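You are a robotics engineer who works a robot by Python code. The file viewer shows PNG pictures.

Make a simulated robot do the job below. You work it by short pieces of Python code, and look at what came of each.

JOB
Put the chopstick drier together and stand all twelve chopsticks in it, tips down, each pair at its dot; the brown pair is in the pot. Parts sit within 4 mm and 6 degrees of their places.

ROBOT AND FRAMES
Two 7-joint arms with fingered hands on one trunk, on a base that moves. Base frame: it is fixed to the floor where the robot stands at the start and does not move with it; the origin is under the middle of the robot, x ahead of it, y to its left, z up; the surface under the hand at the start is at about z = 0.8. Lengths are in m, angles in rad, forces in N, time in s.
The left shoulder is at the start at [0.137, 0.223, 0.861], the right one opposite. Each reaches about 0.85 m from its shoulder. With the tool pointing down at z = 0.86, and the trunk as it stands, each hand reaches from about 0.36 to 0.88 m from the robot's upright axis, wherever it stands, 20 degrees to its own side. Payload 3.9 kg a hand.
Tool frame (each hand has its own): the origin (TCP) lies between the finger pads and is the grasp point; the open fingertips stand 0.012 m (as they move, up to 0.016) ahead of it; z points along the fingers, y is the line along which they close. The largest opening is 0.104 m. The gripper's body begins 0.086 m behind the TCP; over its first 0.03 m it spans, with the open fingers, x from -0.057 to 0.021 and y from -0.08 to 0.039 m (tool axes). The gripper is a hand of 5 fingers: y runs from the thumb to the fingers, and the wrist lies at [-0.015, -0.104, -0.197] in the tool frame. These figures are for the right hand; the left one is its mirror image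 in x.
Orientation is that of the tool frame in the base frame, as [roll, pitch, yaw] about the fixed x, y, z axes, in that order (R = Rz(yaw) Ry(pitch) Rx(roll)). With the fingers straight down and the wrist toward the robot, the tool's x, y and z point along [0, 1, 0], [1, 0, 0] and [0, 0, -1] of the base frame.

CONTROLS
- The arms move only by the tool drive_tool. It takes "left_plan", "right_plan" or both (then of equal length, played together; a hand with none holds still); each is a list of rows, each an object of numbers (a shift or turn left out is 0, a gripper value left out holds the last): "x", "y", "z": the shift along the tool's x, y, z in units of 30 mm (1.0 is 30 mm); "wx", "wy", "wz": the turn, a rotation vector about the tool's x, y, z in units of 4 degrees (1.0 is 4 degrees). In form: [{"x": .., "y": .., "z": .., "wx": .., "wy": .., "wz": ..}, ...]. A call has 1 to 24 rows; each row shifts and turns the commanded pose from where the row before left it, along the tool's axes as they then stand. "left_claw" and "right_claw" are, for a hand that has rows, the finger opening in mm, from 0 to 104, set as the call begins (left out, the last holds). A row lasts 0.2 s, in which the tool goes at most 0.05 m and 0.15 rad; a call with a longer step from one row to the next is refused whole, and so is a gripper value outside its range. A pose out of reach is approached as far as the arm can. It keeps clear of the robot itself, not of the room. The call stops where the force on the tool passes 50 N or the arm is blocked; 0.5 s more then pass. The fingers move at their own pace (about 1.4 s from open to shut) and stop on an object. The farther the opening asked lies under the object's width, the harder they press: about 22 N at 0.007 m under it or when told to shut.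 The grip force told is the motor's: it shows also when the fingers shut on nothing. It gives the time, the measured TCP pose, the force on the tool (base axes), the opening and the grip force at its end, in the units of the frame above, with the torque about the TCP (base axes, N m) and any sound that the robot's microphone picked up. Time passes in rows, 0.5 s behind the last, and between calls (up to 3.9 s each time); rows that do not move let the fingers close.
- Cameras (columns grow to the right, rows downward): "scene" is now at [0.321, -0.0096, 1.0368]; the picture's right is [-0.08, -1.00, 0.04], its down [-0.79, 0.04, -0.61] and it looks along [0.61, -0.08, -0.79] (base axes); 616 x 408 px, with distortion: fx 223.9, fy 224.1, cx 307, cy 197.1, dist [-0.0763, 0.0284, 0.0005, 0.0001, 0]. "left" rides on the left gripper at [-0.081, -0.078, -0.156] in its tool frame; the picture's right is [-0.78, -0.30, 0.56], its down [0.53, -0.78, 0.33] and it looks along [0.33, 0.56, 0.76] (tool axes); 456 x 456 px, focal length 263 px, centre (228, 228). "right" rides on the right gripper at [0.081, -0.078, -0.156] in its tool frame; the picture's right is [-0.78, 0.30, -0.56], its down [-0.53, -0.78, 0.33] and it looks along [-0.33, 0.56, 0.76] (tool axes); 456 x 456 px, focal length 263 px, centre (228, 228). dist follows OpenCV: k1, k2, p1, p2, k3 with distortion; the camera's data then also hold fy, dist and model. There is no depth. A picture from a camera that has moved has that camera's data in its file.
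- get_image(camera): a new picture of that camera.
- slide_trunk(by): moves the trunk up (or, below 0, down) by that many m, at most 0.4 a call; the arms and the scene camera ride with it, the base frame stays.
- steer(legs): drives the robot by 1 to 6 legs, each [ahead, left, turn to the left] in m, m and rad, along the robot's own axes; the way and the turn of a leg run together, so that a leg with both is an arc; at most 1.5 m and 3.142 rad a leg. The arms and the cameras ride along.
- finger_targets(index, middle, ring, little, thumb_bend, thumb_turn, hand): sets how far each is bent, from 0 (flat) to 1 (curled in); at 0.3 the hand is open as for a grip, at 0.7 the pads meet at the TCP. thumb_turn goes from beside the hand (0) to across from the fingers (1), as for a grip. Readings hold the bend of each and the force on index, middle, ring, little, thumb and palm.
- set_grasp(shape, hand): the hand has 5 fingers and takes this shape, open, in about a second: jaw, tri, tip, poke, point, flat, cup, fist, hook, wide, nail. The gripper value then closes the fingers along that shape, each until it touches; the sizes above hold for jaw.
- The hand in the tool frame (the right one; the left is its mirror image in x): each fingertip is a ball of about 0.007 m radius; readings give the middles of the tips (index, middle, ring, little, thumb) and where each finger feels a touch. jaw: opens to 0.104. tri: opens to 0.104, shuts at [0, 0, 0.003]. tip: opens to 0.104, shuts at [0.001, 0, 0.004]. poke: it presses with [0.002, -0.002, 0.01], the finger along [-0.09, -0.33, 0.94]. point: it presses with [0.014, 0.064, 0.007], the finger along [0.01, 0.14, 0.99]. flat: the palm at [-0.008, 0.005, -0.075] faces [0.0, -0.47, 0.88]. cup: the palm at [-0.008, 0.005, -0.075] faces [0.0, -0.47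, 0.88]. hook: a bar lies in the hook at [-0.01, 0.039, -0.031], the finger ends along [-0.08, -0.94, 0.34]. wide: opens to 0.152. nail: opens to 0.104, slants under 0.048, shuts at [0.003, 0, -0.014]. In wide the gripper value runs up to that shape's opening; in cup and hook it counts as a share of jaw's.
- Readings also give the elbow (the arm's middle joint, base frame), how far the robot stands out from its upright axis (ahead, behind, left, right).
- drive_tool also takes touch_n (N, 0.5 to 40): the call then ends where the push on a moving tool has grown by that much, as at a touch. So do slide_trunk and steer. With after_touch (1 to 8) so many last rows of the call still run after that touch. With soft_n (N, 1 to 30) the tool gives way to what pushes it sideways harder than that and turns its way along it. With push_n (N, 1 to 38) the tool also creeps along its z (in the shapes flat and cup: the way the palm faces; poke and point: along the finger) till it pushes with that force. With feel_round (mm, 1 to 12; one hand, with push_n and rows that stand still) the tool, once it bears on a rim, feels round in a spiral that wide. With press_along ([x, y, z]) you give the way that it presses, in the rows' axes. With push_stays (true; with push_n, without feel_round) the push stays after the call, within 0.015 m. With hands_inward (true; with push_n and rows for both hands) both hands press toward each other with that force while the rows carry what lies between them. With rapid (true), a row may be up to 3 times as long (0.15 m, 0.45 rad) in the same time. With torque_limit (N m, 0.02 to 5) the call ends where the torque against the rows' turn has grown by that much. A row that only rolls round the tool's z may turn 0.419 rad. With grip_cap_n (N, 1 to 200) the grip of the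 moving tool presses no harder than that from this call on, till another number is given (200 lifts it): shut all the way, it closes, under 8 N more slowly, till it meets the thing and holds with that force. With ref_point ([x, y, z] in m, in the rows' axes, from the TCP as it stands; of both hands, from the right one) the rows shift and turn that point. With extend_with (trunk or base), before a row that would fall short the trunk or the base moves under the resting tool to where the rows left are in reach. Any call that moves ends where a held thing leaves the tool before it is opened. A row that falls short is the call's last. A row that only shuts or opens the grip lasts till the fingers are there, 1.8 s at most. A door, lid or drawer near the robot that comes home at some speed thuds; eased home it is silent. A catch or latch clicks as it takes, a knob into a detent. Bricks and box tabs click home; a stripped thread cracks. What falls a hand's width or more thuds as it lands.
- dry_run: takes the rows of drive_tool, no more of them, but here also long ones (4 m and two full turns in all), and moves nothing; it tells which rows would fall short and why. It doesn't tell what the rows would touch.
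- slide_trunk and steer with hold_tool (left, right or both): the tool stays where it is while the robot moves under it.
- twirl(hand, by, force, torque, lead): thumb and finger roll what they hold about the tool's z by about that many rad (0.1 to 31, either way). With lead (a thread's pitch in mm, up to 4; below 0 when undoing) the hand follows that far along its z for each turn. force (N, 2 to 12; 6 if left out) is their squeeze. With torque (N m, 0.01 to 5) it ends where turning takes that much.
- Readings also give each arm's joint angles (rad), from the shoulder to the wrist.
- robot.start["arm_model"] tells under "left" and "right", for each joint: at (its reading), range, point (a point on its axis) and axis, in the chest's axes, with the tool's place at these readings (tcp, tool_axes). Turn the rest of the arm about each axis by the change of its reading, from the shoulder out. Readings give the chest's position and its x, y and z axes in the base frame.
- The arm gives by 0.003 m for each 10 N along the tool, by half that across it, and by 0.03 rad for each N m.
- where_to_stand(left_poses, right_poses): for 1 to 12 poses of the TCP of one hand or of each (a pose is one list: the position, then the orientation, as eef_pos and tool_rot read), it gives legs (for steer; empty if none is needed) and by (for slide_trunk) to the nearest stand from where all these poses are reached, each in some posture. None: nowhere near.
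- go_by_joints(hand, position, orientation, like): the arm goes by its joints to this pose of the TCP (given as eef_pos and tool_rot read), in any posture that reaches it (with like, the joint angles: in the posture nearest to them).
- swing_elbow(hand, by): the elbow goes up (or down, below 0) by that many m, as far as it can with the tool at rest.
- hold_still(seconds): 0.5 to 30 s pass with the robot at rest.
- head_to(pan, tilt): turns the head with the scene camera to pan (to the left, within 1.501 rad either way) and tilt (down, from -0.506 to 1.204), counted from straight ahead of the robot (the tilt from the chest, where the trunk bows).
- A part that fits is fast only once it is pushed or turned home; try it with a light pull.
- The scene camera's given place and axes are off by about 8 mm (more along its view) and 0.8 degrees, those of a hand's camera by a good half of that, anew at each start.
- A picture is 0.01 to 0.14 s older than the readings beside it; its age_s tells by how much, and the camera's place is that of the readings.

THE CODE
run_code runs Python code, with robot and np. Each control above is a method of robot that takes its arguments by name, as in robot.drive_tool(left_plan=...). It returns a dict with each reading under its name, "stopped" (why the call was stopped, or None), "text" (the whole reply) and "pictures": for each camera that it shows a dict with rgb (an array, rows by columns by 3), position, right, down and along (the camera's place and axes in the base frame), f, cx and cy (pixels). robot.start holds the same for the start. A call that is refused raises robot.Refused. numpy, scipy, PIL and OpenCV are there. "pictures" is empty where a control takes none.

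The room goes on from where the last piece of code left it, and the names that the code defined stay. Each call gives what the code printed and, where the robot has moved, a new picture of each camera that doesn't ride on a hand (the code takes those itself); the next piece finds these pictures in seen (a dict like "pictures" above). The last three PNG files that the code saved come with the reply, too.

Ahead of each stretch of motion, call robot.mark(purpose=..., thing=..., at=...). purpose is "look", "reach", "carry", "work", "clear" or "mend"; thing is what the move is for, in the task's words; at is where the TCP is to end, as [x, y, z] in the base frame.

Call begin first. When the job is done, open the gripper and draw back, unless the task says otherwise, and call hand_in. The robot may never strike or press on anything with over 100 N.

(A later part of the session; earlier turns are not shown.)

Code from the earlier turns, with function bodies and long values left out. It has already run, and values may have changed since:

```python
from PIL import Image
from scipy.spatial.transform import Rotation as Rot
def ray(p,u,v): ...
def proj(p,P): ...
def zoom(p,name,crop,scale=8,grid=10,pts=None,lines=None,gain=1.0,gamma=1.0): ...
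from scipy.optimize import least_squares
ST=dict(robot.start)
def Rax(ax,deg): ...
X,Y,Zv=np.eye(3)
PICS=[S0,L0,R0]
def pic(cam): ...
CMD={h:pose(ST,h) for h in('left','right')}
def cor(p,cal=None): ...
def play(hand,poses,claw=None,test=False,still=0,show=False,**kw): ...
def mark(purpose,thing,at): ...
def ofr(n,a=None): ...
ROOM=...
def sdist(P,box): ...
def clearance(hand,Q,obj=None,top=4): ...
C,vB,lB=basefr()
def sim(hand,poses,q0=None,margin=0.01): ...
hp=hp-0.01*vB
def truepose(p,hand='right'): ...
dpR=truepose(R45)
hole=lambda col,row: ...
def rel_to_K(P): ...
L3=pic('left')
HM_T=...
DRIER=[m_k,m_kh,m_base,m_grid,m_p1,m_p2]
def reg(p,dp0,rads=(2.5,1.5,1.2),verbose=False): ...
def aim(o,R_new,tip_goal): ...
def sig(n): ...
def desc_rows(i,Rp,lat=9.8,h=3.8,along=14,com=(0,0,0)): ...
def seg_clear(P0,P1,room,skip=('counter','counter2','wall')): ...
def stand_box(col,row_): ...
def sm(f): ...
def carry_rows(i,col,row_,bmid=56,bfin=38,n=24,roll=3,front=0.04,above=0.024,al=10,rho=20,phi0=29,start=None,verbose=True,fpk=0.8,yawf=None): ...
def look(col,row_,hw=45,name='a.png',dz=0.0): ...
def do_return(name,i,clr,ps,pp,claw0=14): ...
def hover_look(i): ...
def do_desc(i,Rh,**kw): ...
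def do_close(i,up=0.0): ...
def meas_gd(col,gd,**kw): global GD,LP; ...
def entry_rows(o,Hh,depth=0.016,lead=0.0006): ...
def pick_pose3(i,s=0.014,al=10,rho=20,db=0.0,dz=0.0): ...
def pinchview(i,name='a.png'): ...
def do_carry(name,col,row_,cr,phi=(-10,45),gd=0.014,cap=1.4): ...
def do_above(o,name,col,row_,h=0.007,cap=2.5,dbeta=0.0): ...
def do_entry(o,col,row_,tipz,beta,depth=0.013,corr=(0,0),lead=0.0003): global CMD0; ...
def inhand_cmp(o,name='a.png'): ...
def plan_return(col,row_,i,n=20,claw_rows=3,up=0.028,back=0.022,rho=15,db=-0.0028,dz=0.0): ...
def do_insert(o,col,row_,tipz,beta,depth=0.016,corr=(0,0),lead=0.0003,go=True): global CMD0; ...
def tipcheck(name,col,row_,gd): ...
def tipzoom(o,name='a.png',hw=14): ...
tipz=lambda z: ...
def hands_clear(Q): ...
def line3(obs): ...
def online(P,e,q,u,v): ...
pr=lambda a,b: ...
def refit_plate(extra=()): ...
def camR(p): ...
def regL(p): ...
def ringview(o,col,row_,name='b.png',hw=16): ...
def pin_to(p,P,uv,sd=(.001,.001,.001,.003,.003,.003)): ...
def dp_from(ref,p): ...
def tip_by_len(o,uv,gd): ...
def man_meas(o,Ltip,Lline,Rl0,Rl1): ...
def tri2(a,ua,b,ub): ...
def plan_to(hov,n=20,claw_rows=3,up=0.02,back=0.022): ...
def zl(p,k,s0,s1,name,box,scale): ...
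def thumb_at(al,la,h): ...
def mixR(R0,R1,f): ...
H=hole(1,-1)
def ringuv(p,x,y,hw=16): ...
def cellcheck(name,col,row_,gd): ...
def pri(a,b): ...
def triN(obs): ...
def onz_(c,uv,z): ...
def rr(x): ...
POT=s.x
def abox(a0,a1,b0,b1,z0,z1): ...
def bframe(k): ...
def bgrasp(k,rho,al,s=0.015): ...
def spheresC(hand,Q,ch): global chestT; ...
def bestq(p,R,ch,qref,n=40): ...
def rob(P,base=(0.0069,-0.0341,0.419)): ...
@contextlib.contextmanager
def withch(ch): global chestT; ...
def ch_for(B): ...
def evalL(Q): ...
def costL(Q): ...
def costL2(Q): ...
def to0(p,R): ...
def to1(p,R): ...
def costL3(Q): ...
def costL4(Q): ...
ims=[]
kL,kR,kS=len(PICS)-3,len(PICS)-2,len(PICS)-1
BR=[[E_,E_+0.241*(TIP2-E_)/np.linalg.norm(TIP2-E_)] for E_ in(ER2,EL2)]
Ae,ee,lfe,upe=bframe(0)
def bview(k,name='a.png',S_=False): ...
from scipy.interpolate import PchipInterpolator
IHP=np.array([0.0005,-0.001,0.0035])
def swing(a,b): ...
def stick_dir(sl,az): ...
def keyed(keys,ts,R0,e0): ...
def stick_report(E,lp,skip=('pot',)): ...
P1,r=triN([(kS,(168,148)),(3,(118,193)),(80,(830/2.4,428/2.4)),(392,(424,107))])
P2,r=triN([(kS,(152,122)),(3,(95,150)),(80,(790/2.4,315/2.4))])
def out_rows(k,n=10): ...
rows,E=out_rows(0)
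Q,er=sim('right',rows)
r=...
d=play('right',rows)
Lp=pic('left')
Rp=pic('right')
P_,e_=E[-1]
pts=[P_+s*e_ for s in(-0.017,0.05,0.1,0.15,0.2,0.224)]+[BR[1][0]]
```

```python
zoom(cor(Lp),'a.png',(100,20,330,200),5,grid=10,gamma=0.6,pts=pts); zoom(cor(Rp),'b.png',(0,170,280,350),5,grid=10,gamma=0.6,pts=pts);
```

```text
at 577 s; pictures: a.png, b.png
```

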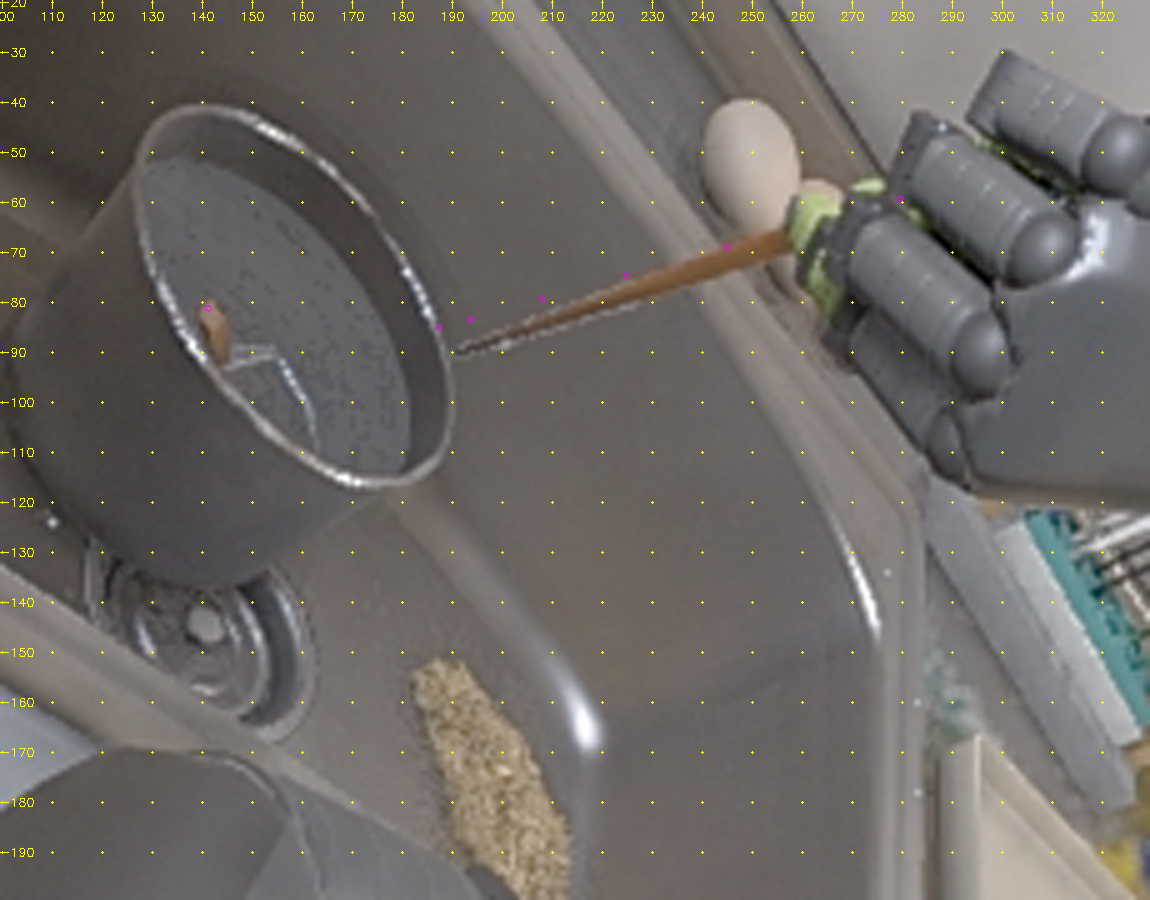

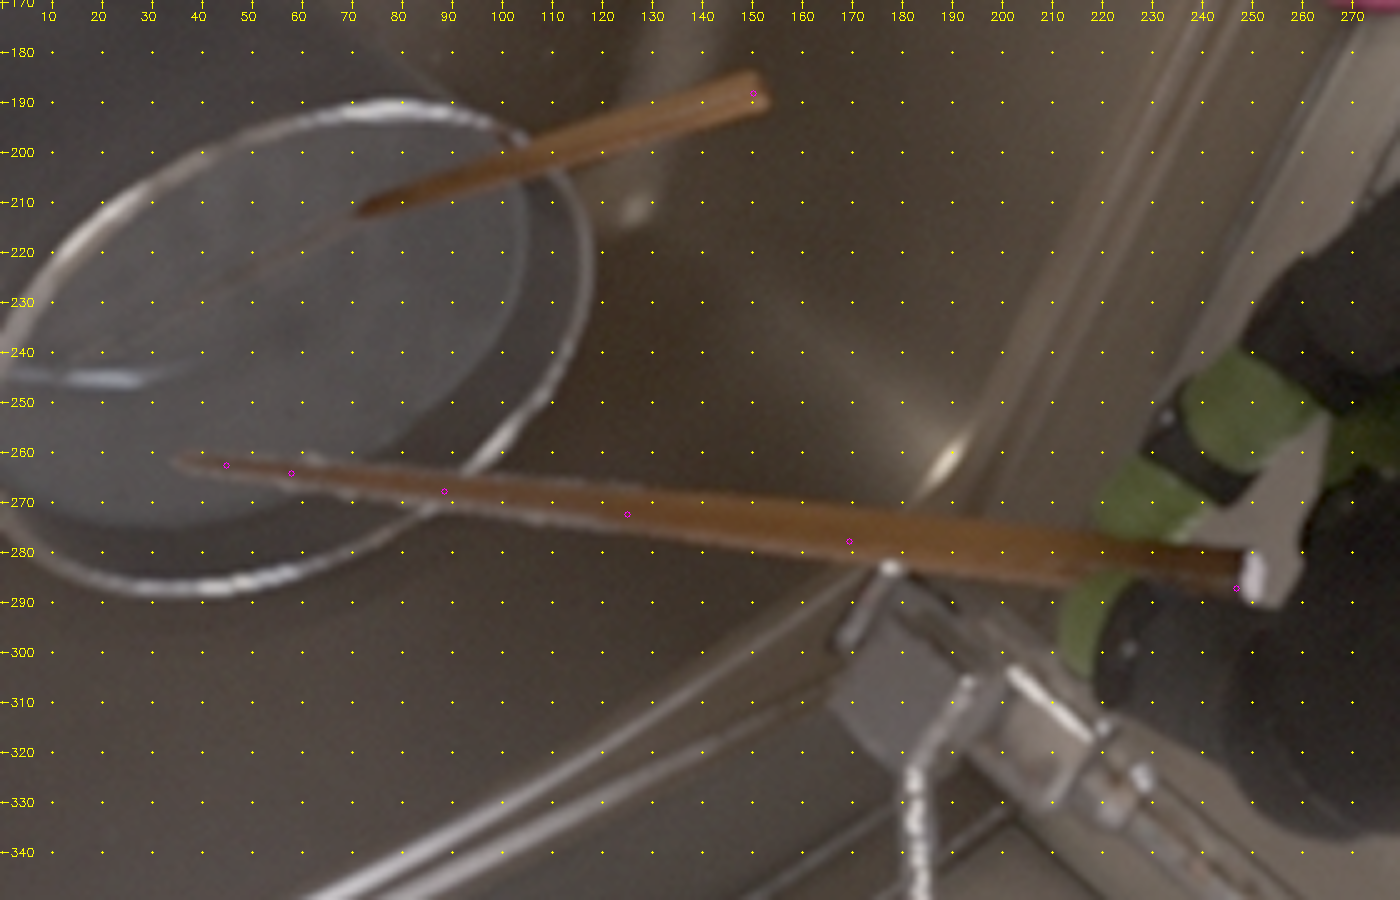

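```python
def inhand(Rp,tipR,endR,B=None,lp=None):
    pos,R=truepose(Rp); c=cor(Rp); P=pos+R@IHP; o1,d1=ray(c,*tipR); _,d2=ray(c,*endR); n=np.cross(d1,d2); n/=np.linalg.norm(n)
    y=R[:,1]; w=np.cross(y,(P-o1)); 
    P2=P-n*((P-o1)@n)
    if B is None:
        w=o1-P2; b=w@d1; B=o1+d1*(-b+np.sqrt(b*b-(w@w-lp*lp)))
    e=(B-P2)/np.linalg.norm(B-P2); t=np.linalg.lstsq(np.c_[d2,e],P2-o1,rcond=None)[0]; gd=t[1]; A=P2-gd*e
    print('pinch off plane %.1f mm, lp %.1f gd %.1f length %.1f'%((P-o1)@n*1e3,np.linalg.norm(B-P2)*1e3,gd*1e3,np.linalg.norm(B-A)*1e3),'in hand e',(R.T@e).round(3),'alpha %.1f'%np.degrees(np.arctan2((R.T@e)[0],(R.T@e)[2])))
    return dict(A=A,B=B,e=e,gd=gd,pos=pos,R=R,ihA=R.T@(A-pos),ihB=R.T@(B-pos),Rp=Rp,lp=np.linalg.norm(B-P2))
Bt,er=tri2(cor(Rp),(34.3,261.6),cor(Lp),(190.5,90.1)); print(Bt.round(4),er)
ob=inhand(Rp,(34.3,261.6),(250,284.6),B=Bt)
ob2=inhand(Rp,(34.3,261.6),(250,284.6),lp=0.241-ob['gd']); print((ob2['B']-Bt).round(4))
kL2,kR2=len(PICS)-3,len(PICS)-2
E2,er=tri2(cor(Rp),(151.2,187.4),cor(Lp),(142,82.5)); print('second stick end',E2.round(4),er,(E2-BR[1][0]).round(4))
```

```text
[0.6142 0.3107 0.7508] 0.09593534590896055
pinch off plane 0.9 mm, lp 225.8 gd 17.9 length 243.7 in hand e [ 0.575 -0.03   0.818] alpha 35.1
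pinch off plane 0.9 mm, lp 223.1 gd 17.9 length 241.0 in hand e [ 0.58  -0.033  0.814] alpha 35.5
[-0.0017 -0.0016  0.0021]
second stick end [0.4926 0.3909 0.7758] 0.9658220382806663 [-0.0021 -0.0013  0.0016]
at 577 s; pictures: none, as the robot has not moved
```

```python
ROOM['eggs']=(np.eye(3),np.array([0.85,0.18,0.82]),np.array([0.04,0.08,0.035]))
def final_R(o,phi=2.0):
    eh=o['R'].T@o['e']; yh=np.array([0,1.,0]); yh=yh-(yh@eh)*eh; yh/=np.linalg.norm(yh)
    e1=np.sin(np.radians(phi))*vB-np.cos(np.radians(phi))*Zv
    Rt=np.c_[e1,lB,np.cross(e1,lB)]@np.c_[eh,yh,np.cross(eh,yh)].T
    return Rt@o['R'].T@CMD['right'][1]
def brown_carry(o,row_,n=22,h=0.010):
    H=hole(3,row_); Rc=CMD['right'][1]; R1=final_R(o); B=o['B']; G=H+h*Zv-0.0005*vB; F=hole(3,-1)
    T=np.array([0,1,4,9,14,17,19.5,21,22])*n/22
    K=np.array([B,B+[0,-0.004,0.007],[0.616,0.255,0.83],[0.64,0.11,0.925],F-0.11*vB+0.035*lB+0.016*Zv,G-0.072*vB+0.004*lB+0.014*Zv,G-0.024*vB+0.007*Zv,G-0.005*vB+0.002*Zv,G])
    f=PchipInterpolator(T,K); rows=[];E=[]
    for k in range(1,n+1):
        R=mixR(Rc,R1,sm(min(1,k/(n-2)))); rows.append(aim(o,R,f(k))); e=R@Rc.T@o['e']; E.append((f(k)-o['lp']*e,e))
    return rows,E
ob=inhand(Rp,(34.3,261.6),(250,284.6),lp=0.225)
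rows,E=brown_carry(ob,1)
Q,er=sim('right',rows); print(er.max(),Q[::5].round(2),Q[-1].round(2),clearance('right',Q,None,4),hands_clear(Q))
print(rows[-1][0].round(3),rows[-1][1].round(2),'steps',np.linalg.norm(np.diff([p for p,R in rows],axis=0),axis=1).round(3))
for r in stick_report(E,0.225): print(r)
print(play('right',rows,test=True))
```

```text
pinch off plane 0.9 mm, lp 225.0 gd 17.9 length 242.9 in hand e [ 0.577 -0.031  0.816] alpha 35.2
1.7049118156487762e-13 [[ 0.48  0.51 -0.54  1.82  0.83 -1.09 -1.71]
 [ 0.52  0.7  -0.27  2.07  1.01 -1.34 -1.41]
 [ 0.51  0.94  0.14  1.98  1.28 -1.48 -1.22]
 [ 0.76  1.06  0.11  1.5   1.28 -1.52 -1.25]
 [ 1.2   0.95 -0.15  0.91  1.12 -1.45 -1.49]] [ 1.22  0.94 -0.16  0.87  1.11 -1.44 -1.51] [(0.066, 'spout', 'hand0', 1), (0.093, 'wall', 'hand3', 21), (0.106, 'arc', 'hand3', 4), (0.124, 's2b', 'hand0', 21)] (0.168, 'hand4', 'hand1', 0)
[ 0.813 -0.075  1.204] [[-0.79  0.07  0.6 ]
 [ 0.07  1.   -0.02]
 [-0.6   0.03 -0.8 ]] steps [0.022 0.034 0.034 0.033 0.037 0.039 0.039 0.037 0.037 0.039 0.039 0.036 0.031 0.031 0.032 0.029 0.025 0.022 0.017 0.012 0.005]
([0.614, 0.306, 0.758], 0.034, 0.088, 'spout')
([0.614, 0.295, 0.777], 0.047, 0.081, 'spout')
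([0.615, 0.276, 0.804], 0.075, 0.076, 'spout')
([0.616, 0.255, 0.83], 0.105, 0.082, 'spout')
([0.618, 0.231, 0.851], 0.134, 0.096, 'sback')
([0.622, 0.202, 0.872], 0.165, 0.1, 'sback')
([0.628, 0.171, 0.892], 0.199, 0.108, 'sback')
([0.634, 0.14, 0.909], 0.233, 0.105, 'counter')
([0.64, 0.11, 0.925], 0.265, 0.105, 'counter')
([0.647, 0.08, 0.939], 0.296, 0.114, 'counter')
([0.655, 0.048, 0.953], 0.33, 0.126, 'pegL')
([0.664, 0.017, 0.966], 0.362, 0.118, 'pegL')
([0.674, -0.01, 0.976], 0.39, 0.111, 'plate')
([0.687, -0.03, 0.982], 0.411, 0.098, 'plate')
([0.704, -0.046, 0.986], 0.429, 0.08, 'plate')
([0.727, -0.058, 0.989], 0.446, 0.059, 'plate')
([0.749, -0.066, 0.99], 0.458, 0.04, 'plate')
([0.77, -0.071, 0.988], 0.466, 0.024, 's2f')
([0.789, -0.073, 0.985], 0.472, 0.019, 's2f')
([0.804, -0.075, 0.981], 0.477, 0.016, 'plate')
([0.816, -0.076, 0.978], 0.48, 0.012, 'plate')
([0.821, -0.076, 0.976], 0.481, 0.01, 'plate')
22 rows: every row is in reach
every row is in reach
at 577 s; pictures: scene
```

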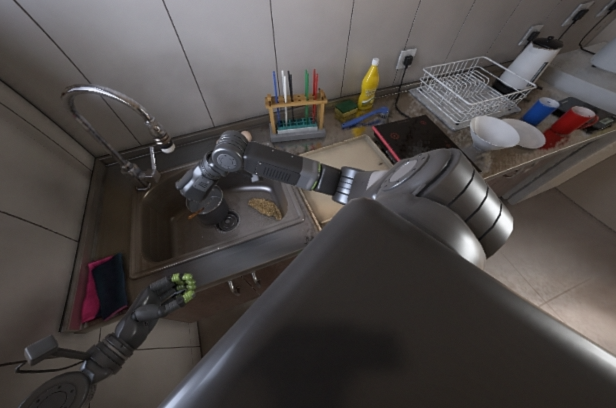

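```python
d=play('right',rows); print(d.get('right_touch'),ST['right_fingertips'][0],ST['right_fingertips'][4])
Rp=pic('right'); Lp=pic('left'); S=pic('scene')
dpR=reg(Rp,np.zeros(6)); print(dpR, Rp.get('dp'))
H=hole(3,1); hp=[hole(c_,r_) for c_ in range(6) for r_ in(-1,1)]
zoom(cor(Rp),'a.png',(0,215,110,305),11,grid=10,gamma=0.7,pts=hp)
ims=[]
for p in(Lp,S):
    uv=proj(cor(p),H)[0]; u0,v0=int(uv[0]-28),int(uv[1]-28); ims.append(zoom(cor(p),None,(u0,v0,u0+56,v0+56),14,grid=10,gamma=0.7,pts=hp))
Image.fromarray(np.hstack(ims)).save('b.png')
```

```text
t 582.9 stopped None pos [ 0.8101 -0.0784  1.2024] err [-0.0028 -0.0032 -0.0012] rot err [ 0.005 -0.002 -0.003] F [0.3, -0.4, -0.6] T [0.02, 0.0, 0.01] open 0.0 grip 3.1
   q [1.176, 0.955, -0.134, 0.925, 1.131, -1.443, -1.485] elbow [0.4343, -0.1875, 1.2075] ff [4.0, 0.0, 0.0, 0.0, 4.0, 0.1]
   >> right joints allow a turn about the tool's z of: [3.84, -0.524]
[[0.001, 0.0019, 0.0053], None, None, None, [-0.0002, -0.0042, 0.0043]] [0.0014, 0.007, 0.0055] [0.0003, -0.0094, 0.0034]
Traceback (most recent call last):
  File "code429", line 3, in <module>
    dpR=reg(Rp,np.zeros(6)); print(dpR, Rp.get('dp'))
  File "code246", line 15, in reg
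    p['dp']=np.array(dp0).copy(); gfit([(p,DRIER)],[],cal_free=False,dp_free=True,rads=rads,verbose=verbose)
                                  ~~~~^^^^^^^^^^^^^^^^^^^^^^^^^^^^^^^^^^^^^^^^^^^^^^^^^^^^^^^^^^^^^^^^^^^^^^
  File "code30", line 93, in gfit
    boxes=sum([m(PAR)[1] for m in models],[])+list(boxes_extra)
               ~^^^^^
  File "code49", line 25, in m
    fr=ofr(n,a); s,b=geo(a); return W_(fr,s),[(fr,lo,hi) for lo,hi in b]
                                    ~~^^^^^^
TypeError: 'numpy.ndarray' object is not callable
at 583 s; pictures: scene
```

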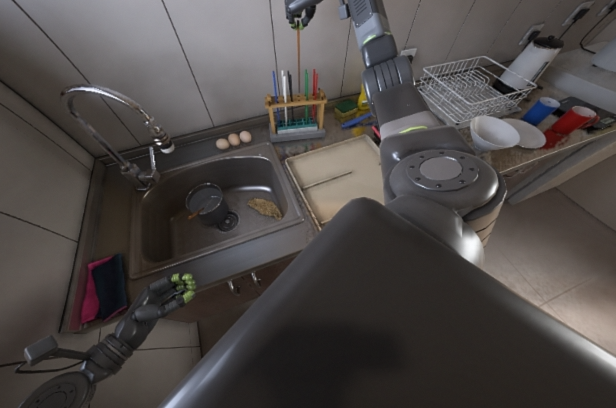

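```python
import linecache,re
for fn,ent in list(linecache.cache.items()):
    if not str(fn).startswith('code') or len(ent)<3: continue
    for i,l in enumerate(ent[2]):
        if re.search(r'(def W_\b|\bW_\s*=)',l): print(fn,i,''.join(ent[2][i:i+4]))
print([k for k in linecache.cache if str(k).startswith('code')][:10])
# other functions whose globals I may have overwritten
import types
used=set()
def walk(co):
    used.update(co.co_names)
    for c_ in co.co_consts:
        if isinstance(c_,types.CodeType): walk(c_)
for n in ['reg','gfit','meas','regS','regL','refit_plate','carry_rows','_plan','plan2','play','path_rows','to_rows','zoom','crop_on','cor2','ofr','KP','sscore','pickR2','entry_rows','down_rows','need_clear','joint_rots']:
    if n in globals() and hasattr(globals()[n],'__code__'): walk(globals()[n].__code__)
for m_ in DRIER: walk(m_.__code__)
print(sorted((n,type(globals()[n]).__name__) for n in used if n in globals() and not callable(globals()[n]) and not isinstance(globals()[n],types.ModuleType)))
```

```text
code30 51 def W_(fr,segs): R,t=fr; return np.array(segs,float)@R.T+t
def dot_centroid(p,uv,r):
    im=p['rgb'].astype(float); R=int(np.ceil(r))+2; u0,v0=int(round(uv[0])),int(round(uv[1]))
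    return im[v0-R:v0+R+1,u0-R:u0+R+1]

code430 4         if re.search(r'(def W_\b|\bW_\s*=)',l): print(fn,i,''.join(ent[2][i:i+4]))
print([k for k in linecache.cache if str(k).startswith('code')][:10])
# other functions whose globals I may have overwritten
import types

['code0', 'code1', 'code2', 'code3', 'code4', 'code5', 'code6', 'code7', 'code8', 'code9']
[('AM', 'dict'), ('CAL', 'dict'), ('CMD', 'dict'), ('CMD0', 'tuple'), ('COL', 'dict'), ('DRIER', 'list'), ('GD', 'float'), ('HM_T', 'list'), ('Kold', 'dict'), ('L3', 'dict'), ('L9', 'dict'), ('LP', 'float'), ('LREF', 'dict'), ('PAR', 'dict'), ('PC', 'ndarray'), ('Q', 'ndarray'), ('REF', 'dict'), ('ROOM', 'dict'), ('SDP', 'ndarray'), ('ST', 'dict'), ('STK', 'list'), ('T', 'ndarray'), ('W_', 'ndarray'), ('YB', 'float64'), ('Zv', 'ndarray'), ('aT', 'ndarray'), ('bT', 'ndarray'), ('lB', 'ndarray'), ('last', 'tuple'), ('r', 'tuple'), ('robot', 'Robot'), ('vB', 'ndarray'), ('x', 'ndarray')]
at 583 s; pictures: none, as the robot has not moved
```

```python
def W_(fr,segs): R,t=fr; return np.array(segs,float)@R.T+t
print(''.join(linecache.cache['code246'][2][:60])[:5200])
Rp.pop('dp',None)
H=hole(3,1); hp=[hole(c_,r_) for c_ in range(6) for r_ in(-1,1)]
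zoom(cor(Rp),'a.png',(0,215,110,305),11,grid=10,gamma=0.7,pts=hp)
ims=[]
for p in(Lp,S):
    uv=proj(cor(p),H)[0]; u0,v0=int(uv[0]-28),int(uv[1]-28); ims.append(zoom(cor(p),None,(u0,v0,u0+56,v0+56),14,grid=10,gamma=0.7,pts=hp))
Image.fromarray(np.hstack(ims)).save('b.png')
```

```text
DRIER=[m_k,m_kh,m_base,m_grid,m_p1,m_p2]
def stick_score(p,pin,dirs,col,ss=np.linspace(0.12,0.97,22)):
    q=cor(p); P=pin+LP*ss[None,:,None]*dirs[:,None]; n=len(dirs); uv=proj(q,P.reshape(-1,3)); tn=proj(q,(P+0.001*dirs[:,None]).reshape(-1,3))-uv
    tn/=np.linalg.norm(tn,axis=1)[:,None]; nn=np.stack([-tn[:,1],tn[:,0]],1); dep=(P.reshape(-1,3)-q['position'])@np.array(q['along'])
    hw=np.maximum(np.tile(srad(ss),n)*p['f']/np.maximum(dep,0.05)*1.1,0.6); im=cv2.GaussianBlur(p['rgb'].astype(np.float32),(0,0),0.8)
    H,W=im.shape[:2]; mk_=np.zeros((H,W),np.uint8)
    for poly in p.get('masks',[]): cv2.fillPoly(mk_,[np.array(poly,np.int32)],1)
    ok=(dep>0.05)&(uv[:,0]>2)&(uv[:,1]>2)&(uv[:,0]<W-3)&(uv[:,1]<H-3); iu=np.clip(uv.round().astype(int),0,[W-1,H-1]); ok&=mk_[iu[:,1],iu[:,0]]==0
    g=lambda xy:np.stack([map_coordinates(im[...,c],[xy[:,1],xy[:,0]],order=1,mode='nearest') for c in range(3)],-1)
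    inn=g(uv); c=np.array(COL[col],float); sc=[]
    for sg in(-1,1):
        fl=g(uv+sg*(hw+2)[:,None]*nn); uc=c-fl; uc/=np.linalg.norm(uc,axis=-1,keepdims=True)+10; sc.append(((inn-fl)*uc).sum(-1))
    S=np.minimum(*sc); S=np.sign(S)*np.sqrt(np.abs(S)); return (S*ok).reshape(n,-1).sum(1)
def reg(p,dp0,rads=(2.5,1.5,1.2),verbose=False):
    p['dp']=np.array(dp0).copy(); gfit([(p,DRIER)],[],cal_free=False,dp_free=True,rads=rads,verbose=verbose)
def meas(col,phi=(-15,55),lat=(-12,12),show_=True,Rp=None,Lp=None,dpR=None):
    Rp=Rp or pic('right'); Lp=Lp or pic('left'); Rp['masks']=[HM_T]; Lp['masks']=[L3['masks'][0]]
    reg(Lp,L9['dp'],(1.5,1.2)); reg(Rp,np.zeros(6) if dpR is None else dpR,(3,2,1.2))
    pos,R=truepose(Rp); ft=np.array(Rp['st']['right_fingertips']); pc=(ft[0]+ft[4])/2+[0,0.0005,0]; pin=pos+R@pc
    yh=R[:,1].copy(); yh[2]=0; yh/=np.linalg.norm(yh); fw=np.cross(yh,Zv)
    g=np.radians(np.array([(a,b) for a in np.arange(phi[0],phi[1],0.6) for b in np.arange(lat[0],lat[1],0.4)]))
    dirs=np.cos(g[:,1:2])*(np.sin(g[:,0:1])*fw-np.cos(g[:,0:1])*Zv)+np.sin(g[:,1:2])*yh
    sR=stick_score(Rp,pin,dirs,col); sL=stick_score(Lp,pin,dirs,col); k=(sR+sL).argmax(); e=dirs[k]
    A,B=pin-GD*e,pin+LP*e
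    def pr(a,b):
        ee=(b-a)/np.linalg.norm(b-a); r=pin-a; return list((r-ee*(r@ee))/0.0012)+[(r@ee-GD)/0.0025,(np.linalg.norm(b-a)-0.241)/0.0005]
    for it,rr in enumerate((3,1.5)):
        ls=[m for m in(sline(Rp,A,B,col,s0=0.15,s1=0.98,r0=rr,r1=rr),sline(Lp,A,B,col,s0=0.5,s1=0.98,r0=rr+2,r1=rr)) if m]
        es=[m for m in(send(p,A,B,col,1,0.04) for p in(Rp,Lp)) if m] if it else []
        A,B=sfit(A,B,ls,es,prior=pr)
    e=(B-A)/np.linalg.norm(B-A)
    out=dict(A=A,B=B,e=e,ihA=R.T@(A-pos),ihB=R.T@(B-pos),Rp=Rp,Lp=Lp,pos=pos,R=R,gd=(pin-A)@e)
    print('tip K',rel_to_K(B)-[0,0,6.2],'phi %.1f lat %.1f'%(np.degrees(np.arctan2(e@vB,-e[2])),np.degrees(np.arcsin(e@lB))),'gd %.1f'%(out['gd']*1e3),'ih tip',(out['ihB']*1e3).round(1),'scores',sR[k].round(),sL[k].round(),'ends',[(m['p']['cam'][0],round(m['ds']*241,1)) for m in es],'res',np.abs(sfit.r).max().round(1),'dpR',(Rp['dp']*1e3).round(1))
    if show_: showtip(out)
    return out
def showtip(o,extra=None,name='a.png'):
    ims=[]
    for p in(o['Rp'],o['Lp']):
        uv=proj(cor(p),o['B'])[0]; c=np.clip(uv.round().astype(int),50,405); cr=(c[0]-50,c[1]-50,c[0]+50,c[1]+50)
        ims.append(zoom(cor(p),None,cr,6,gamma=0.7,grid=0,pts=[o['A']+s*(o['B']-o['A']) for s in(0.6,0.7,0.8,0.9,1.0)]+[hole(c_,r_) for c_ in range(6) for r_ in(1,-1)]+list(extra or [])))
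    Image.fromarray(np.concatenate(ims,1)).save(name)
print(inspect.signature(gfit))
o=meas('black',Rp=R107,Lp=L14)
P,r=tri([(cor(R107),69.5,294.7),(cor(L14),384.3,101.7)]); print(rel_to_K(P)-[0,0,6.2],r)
at 583 s; pictures: a.png, b.png
```

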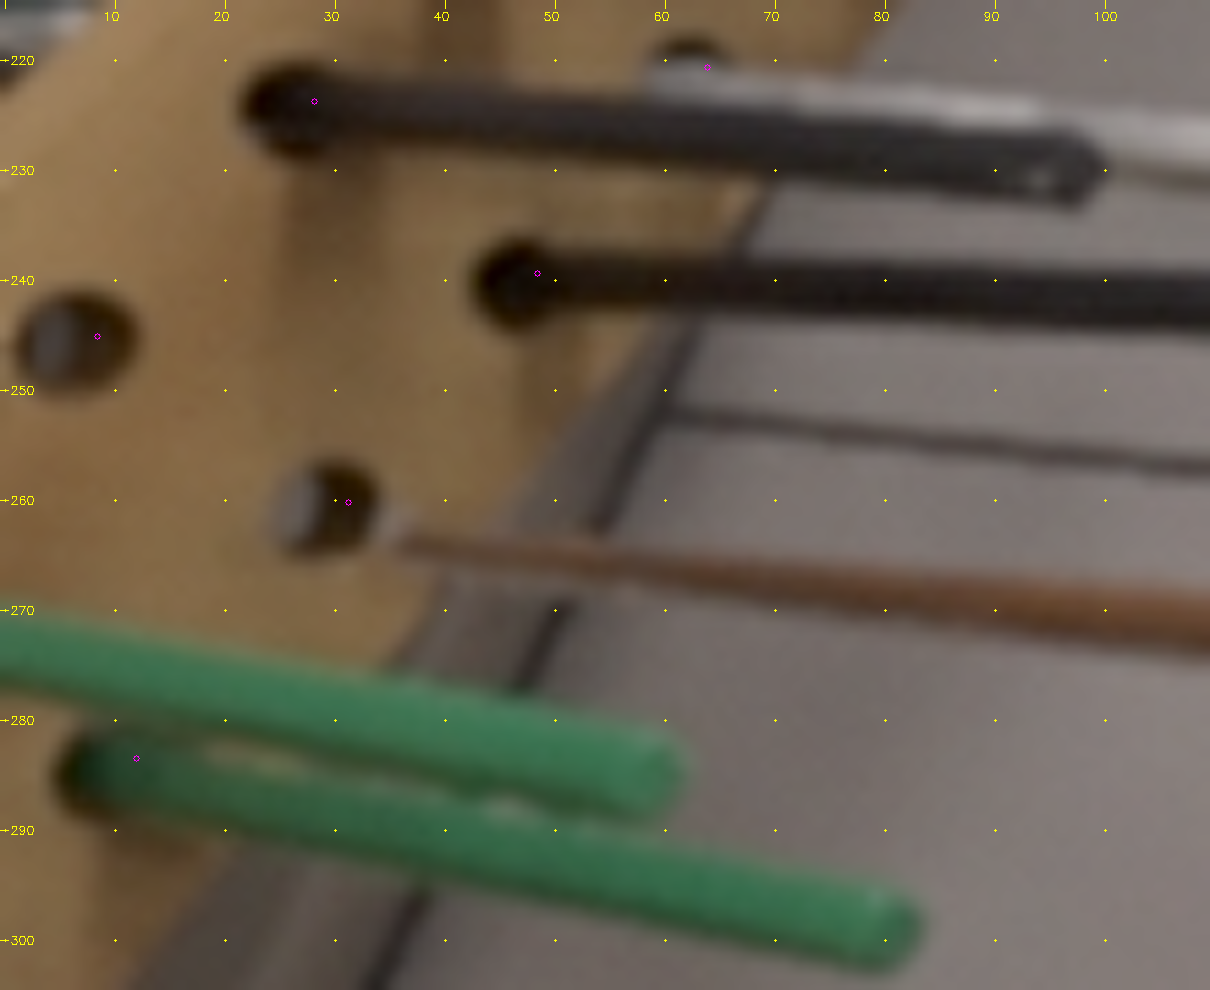

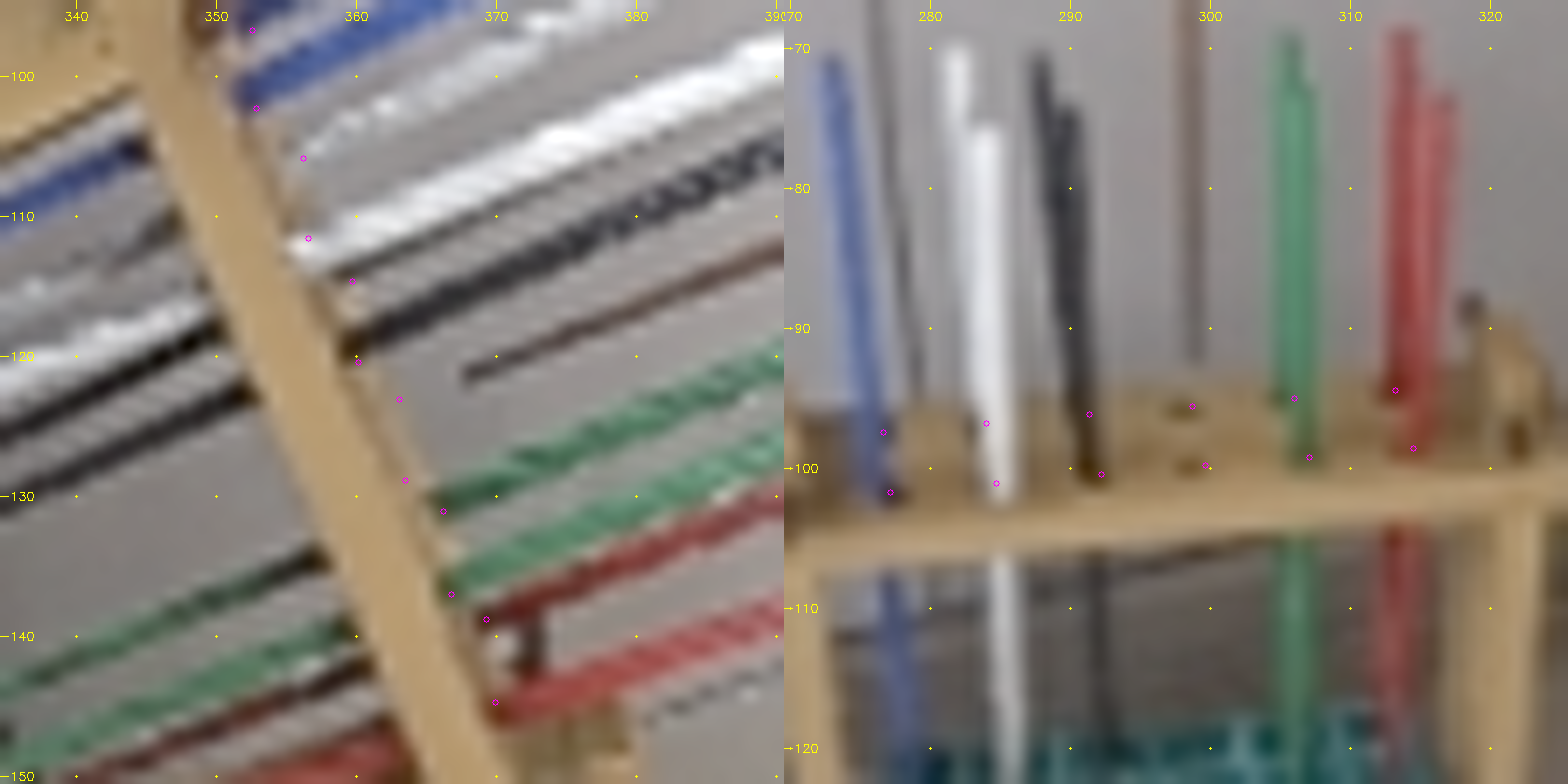

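```python
Rp['masks']=[HM_T]; reg(Rp,np.zeros(6),(3,2,1.2)); Lp['masks']=[L3['masks'][0]]; reg(Lp,np.zeros(6),(2,1.5,1.2)); S['masks']=[[(345,0),(410,0),(500,200),(380,200)]]; reg(S,np.zeros(6),(2,1.5,1.2))
for p in(Rp,Lp,S): print(p['cam'],(p['dp']*1e3).round(1))
zoom(cor(Rp),'a.png',(0,235,60,285),18,grid=5,gamma=0.7,pts=[hole(3,r_)+0.0051*(np.cos(t)*vB+np.sin(t)*lB) for t in np.linspace(0,2*np.pi,13) for r_ in(1,-1)])
ims=[]
for p in(Lp,S):
    uv=proj(cor(p),H)[0]; u0,v0=int(uv[0]-18),int(uv[1]-20); ims.append(zoom(cor(p),None,(u0,v0,u0+36,v0+36),20,grid=5,gamma=0.7,pts=hp))
Image.fromarray(np.hstack(ims)).save('b.png')
zoom(cor(Rp),'c.png',(200,260,270,310),12,grid=5,gamma=0.6);
```

```text
right [-0.1  0.6  0.8  1.2 -0.8  0.8]
left [ 0.2 -0.1  0.6  0.9 -2.1  0. ]
scene [-0.3 -0.2  0.3 -0.7  0.  -1.2]
at 583 s; pictures: a.png, b.png, c.png
```

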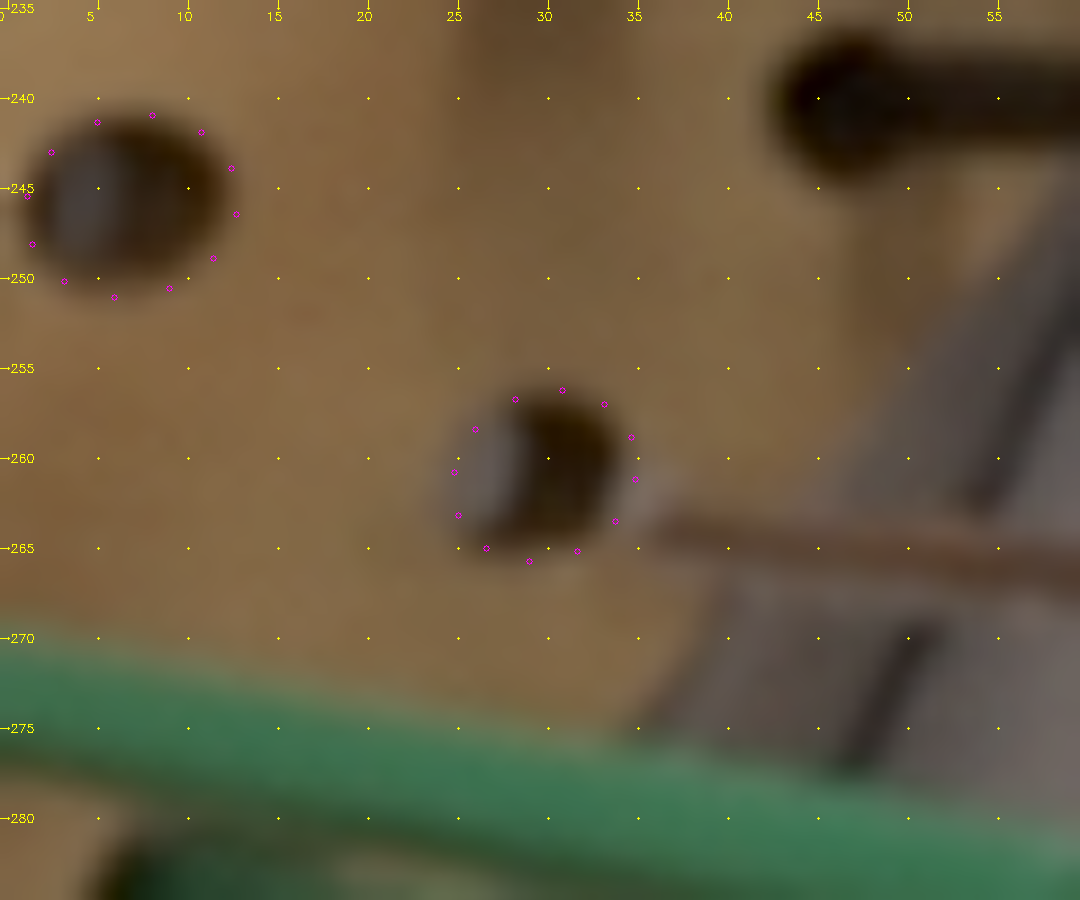

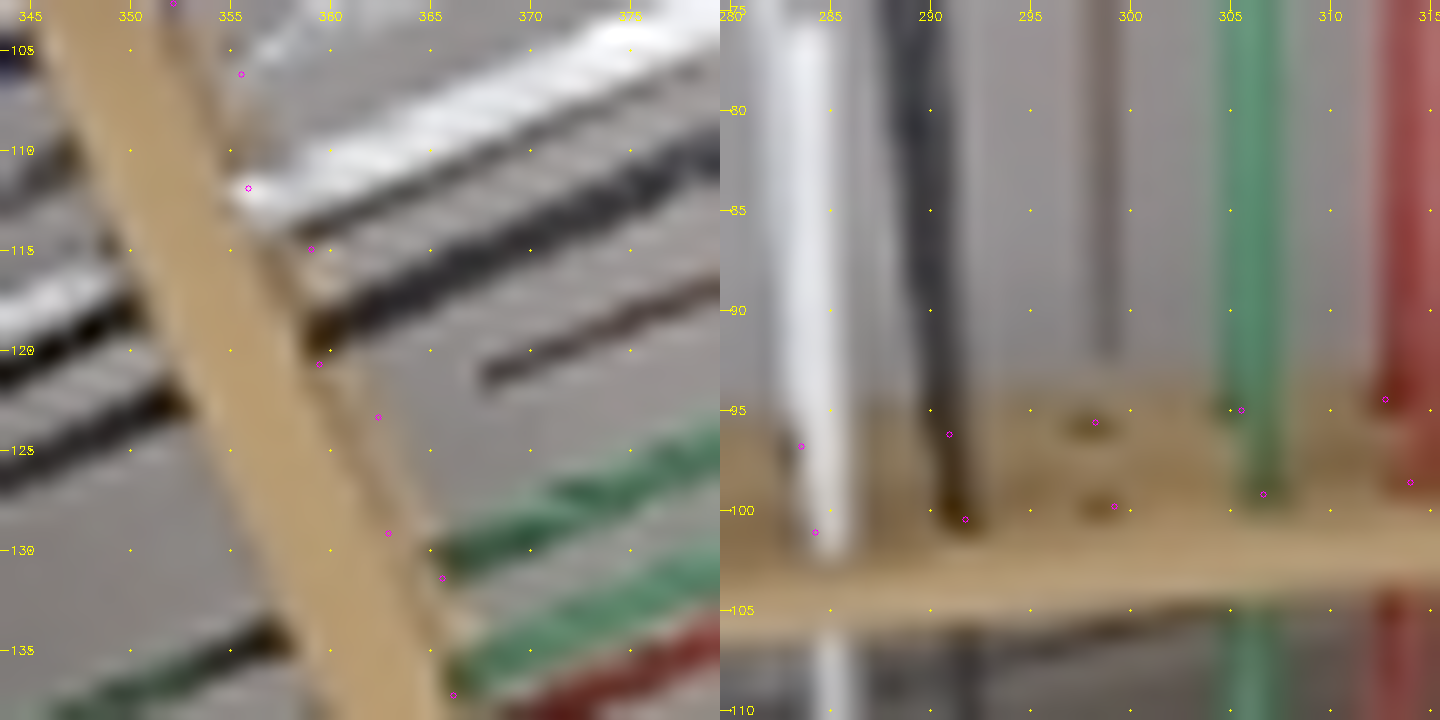

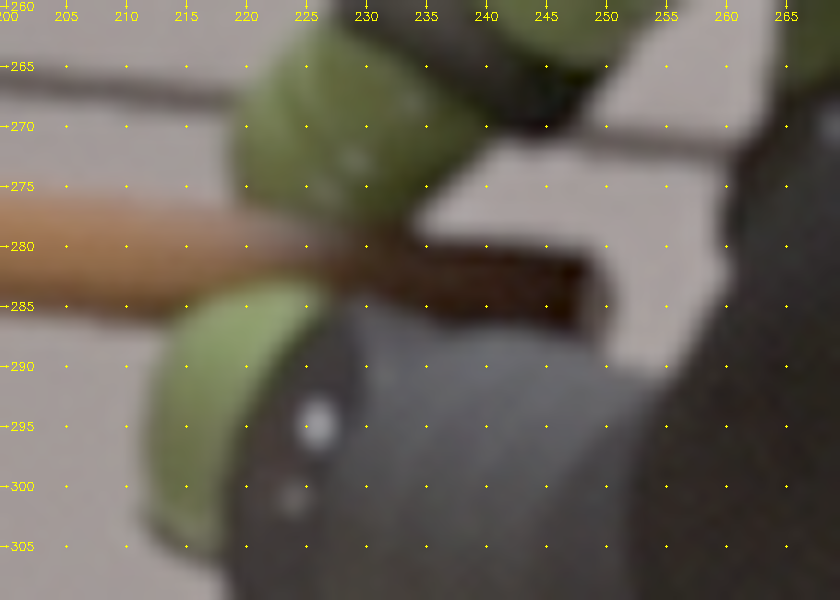

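```python
def tri_w(obs,P=None,lp=None,sl=0.0015):
    def rr(x):
        r=[(proj(cor(p),x)[0]-np.array(uv))/np.array(sg) for p,uv,sg in obs]
        return np.concatenate(r+([[(np.linalg.norm(x-P)-lp)/sl]] if lp else []))
    s=least_squares(rr,hole(3,1)+0.01*Zv,x_scale=0.001); return s.x,s.fun.round(1),(np.sqrt(np.diag(np.linalg.inv(s.jac.T@s.jac)))*1e3).round(1)
pos,R=truepose(Rp); Pp=pos+R@IHP
obs=[(Rp,(34.2,263.3),(0.8,0.4)),(Lp,(367.6,122.0),(0.6,0.4)),(S,(299.3,92.2),(0.3,0.6))]
for kw in({},dict(P=Pp,lp=0.225)):
    Bt,r,sd=tri_w(obs,**kw); print(rel_to_K(Bt)-rel_to_K(H),r,sd,np.linalg.norm(Bt-Pp).round(4))
o1=inhand(Rp,(34.2,263.3),(249.5,284.8),lp=0.225); print(rel_to_K(o1['B'])-rel_to_K(H))
o=inhand(Rp,(34.2,263.3),(249.5,284.8),B=Bt); print('phi',np.degrees(np.arctan2(o['e']@vB,-o['e'][2])).round(1),'lat',np.degrees(np.arcsin(o['e']@lB)).round(1))
```

```text
[-1.6 -2.8 13.1] [ 0.3  0.2  0.6  0.9 -1.   0.8] [0.9 0.4 1.2] 0.221
[-0.8 -2.5 11.5] [ 0.2  0.4 -0.6  0.9 -1.3  1.2 -1.6] [0.8 0.4 0.9] 0.2227
pinch off plane 0.6 mm, lp 225.0 gd 17.6 length 242.6 in hand e [ 0.573 -0.036  0.819] alpha 35.0
[ 0.3 -1.9  9.2]
pinch off plane 0.6 mm, lp 222.7 gd 17.5 length 240.2 in hand e [ 0.577 -0.039  0.816] alpha 35.2
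phi 2.1 lat -0.3
at 583 s; pictures: none, as the robot has not moved
```

```python
Rk,tk=ofr('K'); o['B']=H+Rk@np.array([-0.0006,-0.0023,0.011])
def b_entry(o,H):
    Rc=CMD['right'][1]; e=o['e']; h=o['B'][2]-H[2]; line=lambda z:H-0.003*Zv+e/(-e[2])*(-z-0.003); dv=o['B']-line(h)
    return [aim(o,Rc,line(z)+f*dv) for z,f in((0.85*h,0.45),(0.55*h,0.05),(0.003,0),(-0.001,0),(-0.006,0),(-0.014,0))]
def b_down(o,H,row_,tipz=0.847,n=9,phi=None):
    Rc=CMD['right'][1]; e0=o['e']; phi=-1.2*row_ if phi is None else phi; e1=np.sin(np.radians(phi))*vB-np.cos(np.radians(phi))*Zv; Hm=H-0.006*Zv
    wt=np.ones(n); wt[0]=0.7; wt[-3:]=[0.8,0.5,0.2]; z0=o['B'][2]; zs=z0+(tipz-z0)*np.cumsum(wt)/wt.sum(); out=[]; dv=o['B']-(Hm+e0/e0[2]*(z0-Hm[2]))
    for z in zs:
        f=sm(min(1,(z0-z)/(z0-0.88))); dR=mixR(np.eye(3),swing(e0,e1),f); e=dR@e0
        out.append(aim(o,dR@Rc,Hm+e/e[2]*(z-Hm[2])+(1-f)*dv))
    return out
def bmeas(H,name='a.png',dz=0.0):
    Rp=pic('right'); Lp=pic('left'); Rp['masks']=[HM_T]; reg(Rp,np.zeros(6),(3,2,1.2)); Lp['masks']=[L3['masks'][0]]; reg(Lp,np.zeros(6),(2,1.5,1.2)); ims=[]
    for p,hw in((Rp,40),(Lp,30)):
        uv=proj(cor(p),H+dz*Zv)[0]; u0,v0=int(np.clip(uv[0]-hw,0,456-2*hw)),int(uv[1]-hw); ims.append(zoom(cor(p),None,(u0,v0,u0+2*hw,v0+2*hw),720//(2*hw),grid=10,gamma=0.7))
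    Image.fromarray(np.hstack(ims)).save(name); return Rp,Lp
def carried(o,Rp):
    pos,R=truepose(Rp); o2=dict(o); o2.update(pos=pos,R=R,A=pos+R@o['ihA'],B=pos+R@o['ihB'],e=R@o['R'].T@o['e']); return o2
o['ihB']=o['R'].T@(o['B']-o['pos'])
rows=b_entry(o,H); d=play('right',rows); print(d.get('right_touch'))
Rp,Lp=bmeas(H); o2=carried(o,Rp); print('tip by hand pose',rel_to_K(o2['B'])-rel_to_K(H))
zoom(cor(Rp),'b.png',(10,240,270,310),6,grid=10,gamma=0.6,pts=[o2['A']+s*(o2['B']-o2['A']) for s in np.linspace(0,1,9)]);
```

```text
t 584.5 stopped None pos [ 0.8108 -0.0731  1.1775] err [-0.0034 -0.0001 -0.0011] rot err [ 0.005 -0.002 -0.003] F [0.0, 1.0, -0.1] T [0.0, 0.01, 0.02] open 0.0 grip 3.9
   q [1.093, 0.953, -0.106, 0.949, 1.148, -1.4, -1.491] elbow [0.4312, -0.1878, 1.1955] ff [4.0, 0.0, 0.1, 0.0, 4.0, 0.0]
   >> right joints allow a turn about the tool's z of: [3.84, -0.524]
[[0.0006, 0.0009, 0.0051], None, None, None, [-0.0005, -0.0041, 0.0038]]
tip by hand pose [  0.4   1.2 -13.7]
at 584 s; pictures: scene, a.png, b.png
```

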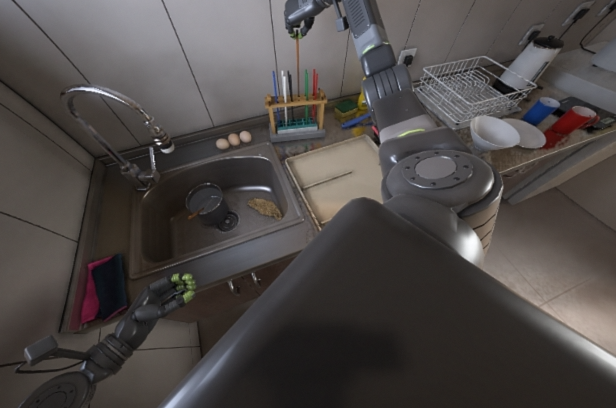

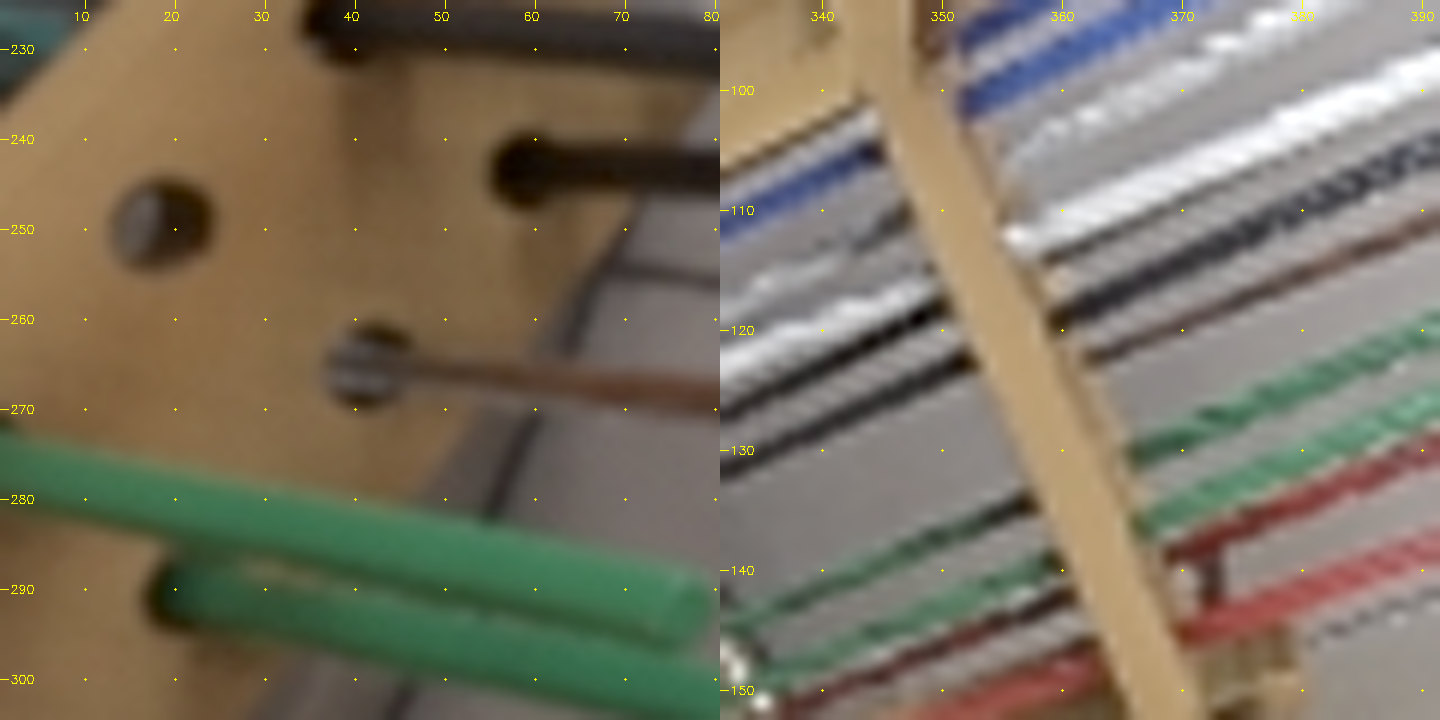

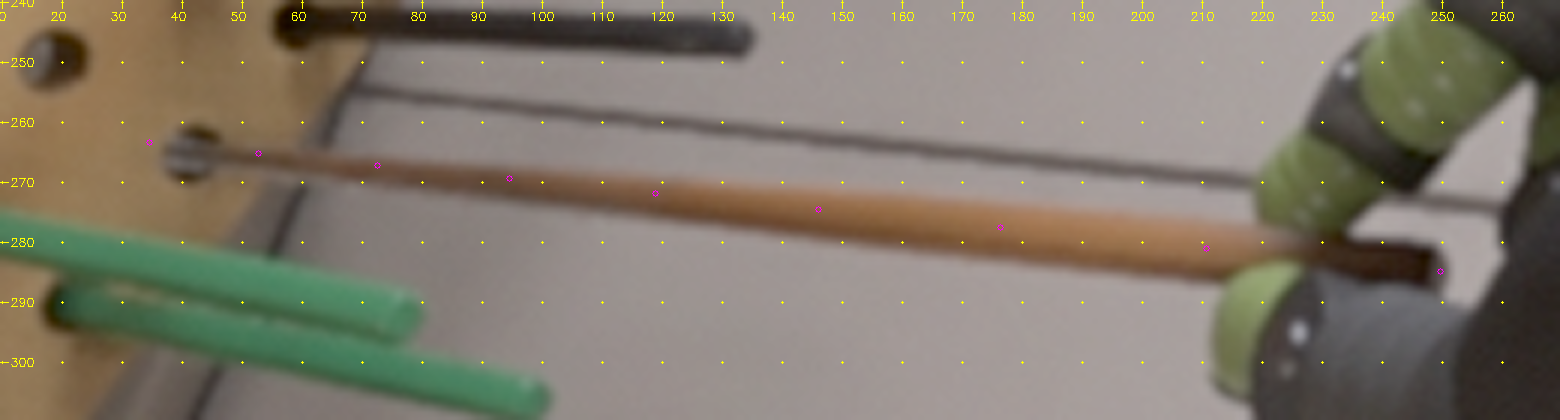

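```python
dn=b_down(o2,H,1,tipz=0.848,phi=-1.0)
Q,er=sim('right',dn); print(er.max(),Q[-1].round(2),dn[-1][0].round(4),clearance('right',Q,None,4))
t=play('right',dn,test=True)
if 'every row is in reach' in t:
    d=play('right',dn); print(d.get('right_touch'))
    Rp,Lp=bmeas(H,dz=-0.11); o3=carried(o2,Rp); print('tip by hand pose',rel_to_K(o3['B']))
    zoom(cor(Rp),'b.png',(10,230,270,310),6,grid=10,gamma=0.6,pts=[o3['A']+s*(o3['B']-o3['A']) for s in np.linspace(0,1,9)])
```

```text
3.425415508725413e-13 [ 0.97  0.9  -0.08  0.79  1.19 -1.27 -1.64] [ 0.8238 -0.0761  1.0745] [(0.005, 's2b', 'hand0', 8), (0.007, 's4b', 'hand0', 8), (0.015, 's2f', 'hand0', 8), (0.016, 's4f', 'hand0', 8)]
9 rows: every row is in reach
t 586.7 stopped None pos [ 0.8206 -0.0769  1.0718] err [-0.0032 -0.0008 -0.0027] rot err [ 0.002 -0.    -0.002] F [0.4, -0.2, -0.5] T [0.0, -0.02, 0.01] open 0.0 grip 3.8
   q [0.934, 0.904, -0.056, 0.829, 1.196, -1.271, -1.62] elbow [0.4215, -0.1826, 1.1623] ff [4.0, 0.1, 0.0, 0.0, 4.0, 0.1]
   >> right joints allow a turn about the tool's z of: [3.665, -0.349]
[[0.001, 0.0023, 0.0046], None, None, None, [-0.0005, -0.0048, 0.0038]]
tip by hand pose [  11.6  -15.5 -112.2]
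at 587 s; pictures: scene, a.png, b.png
```

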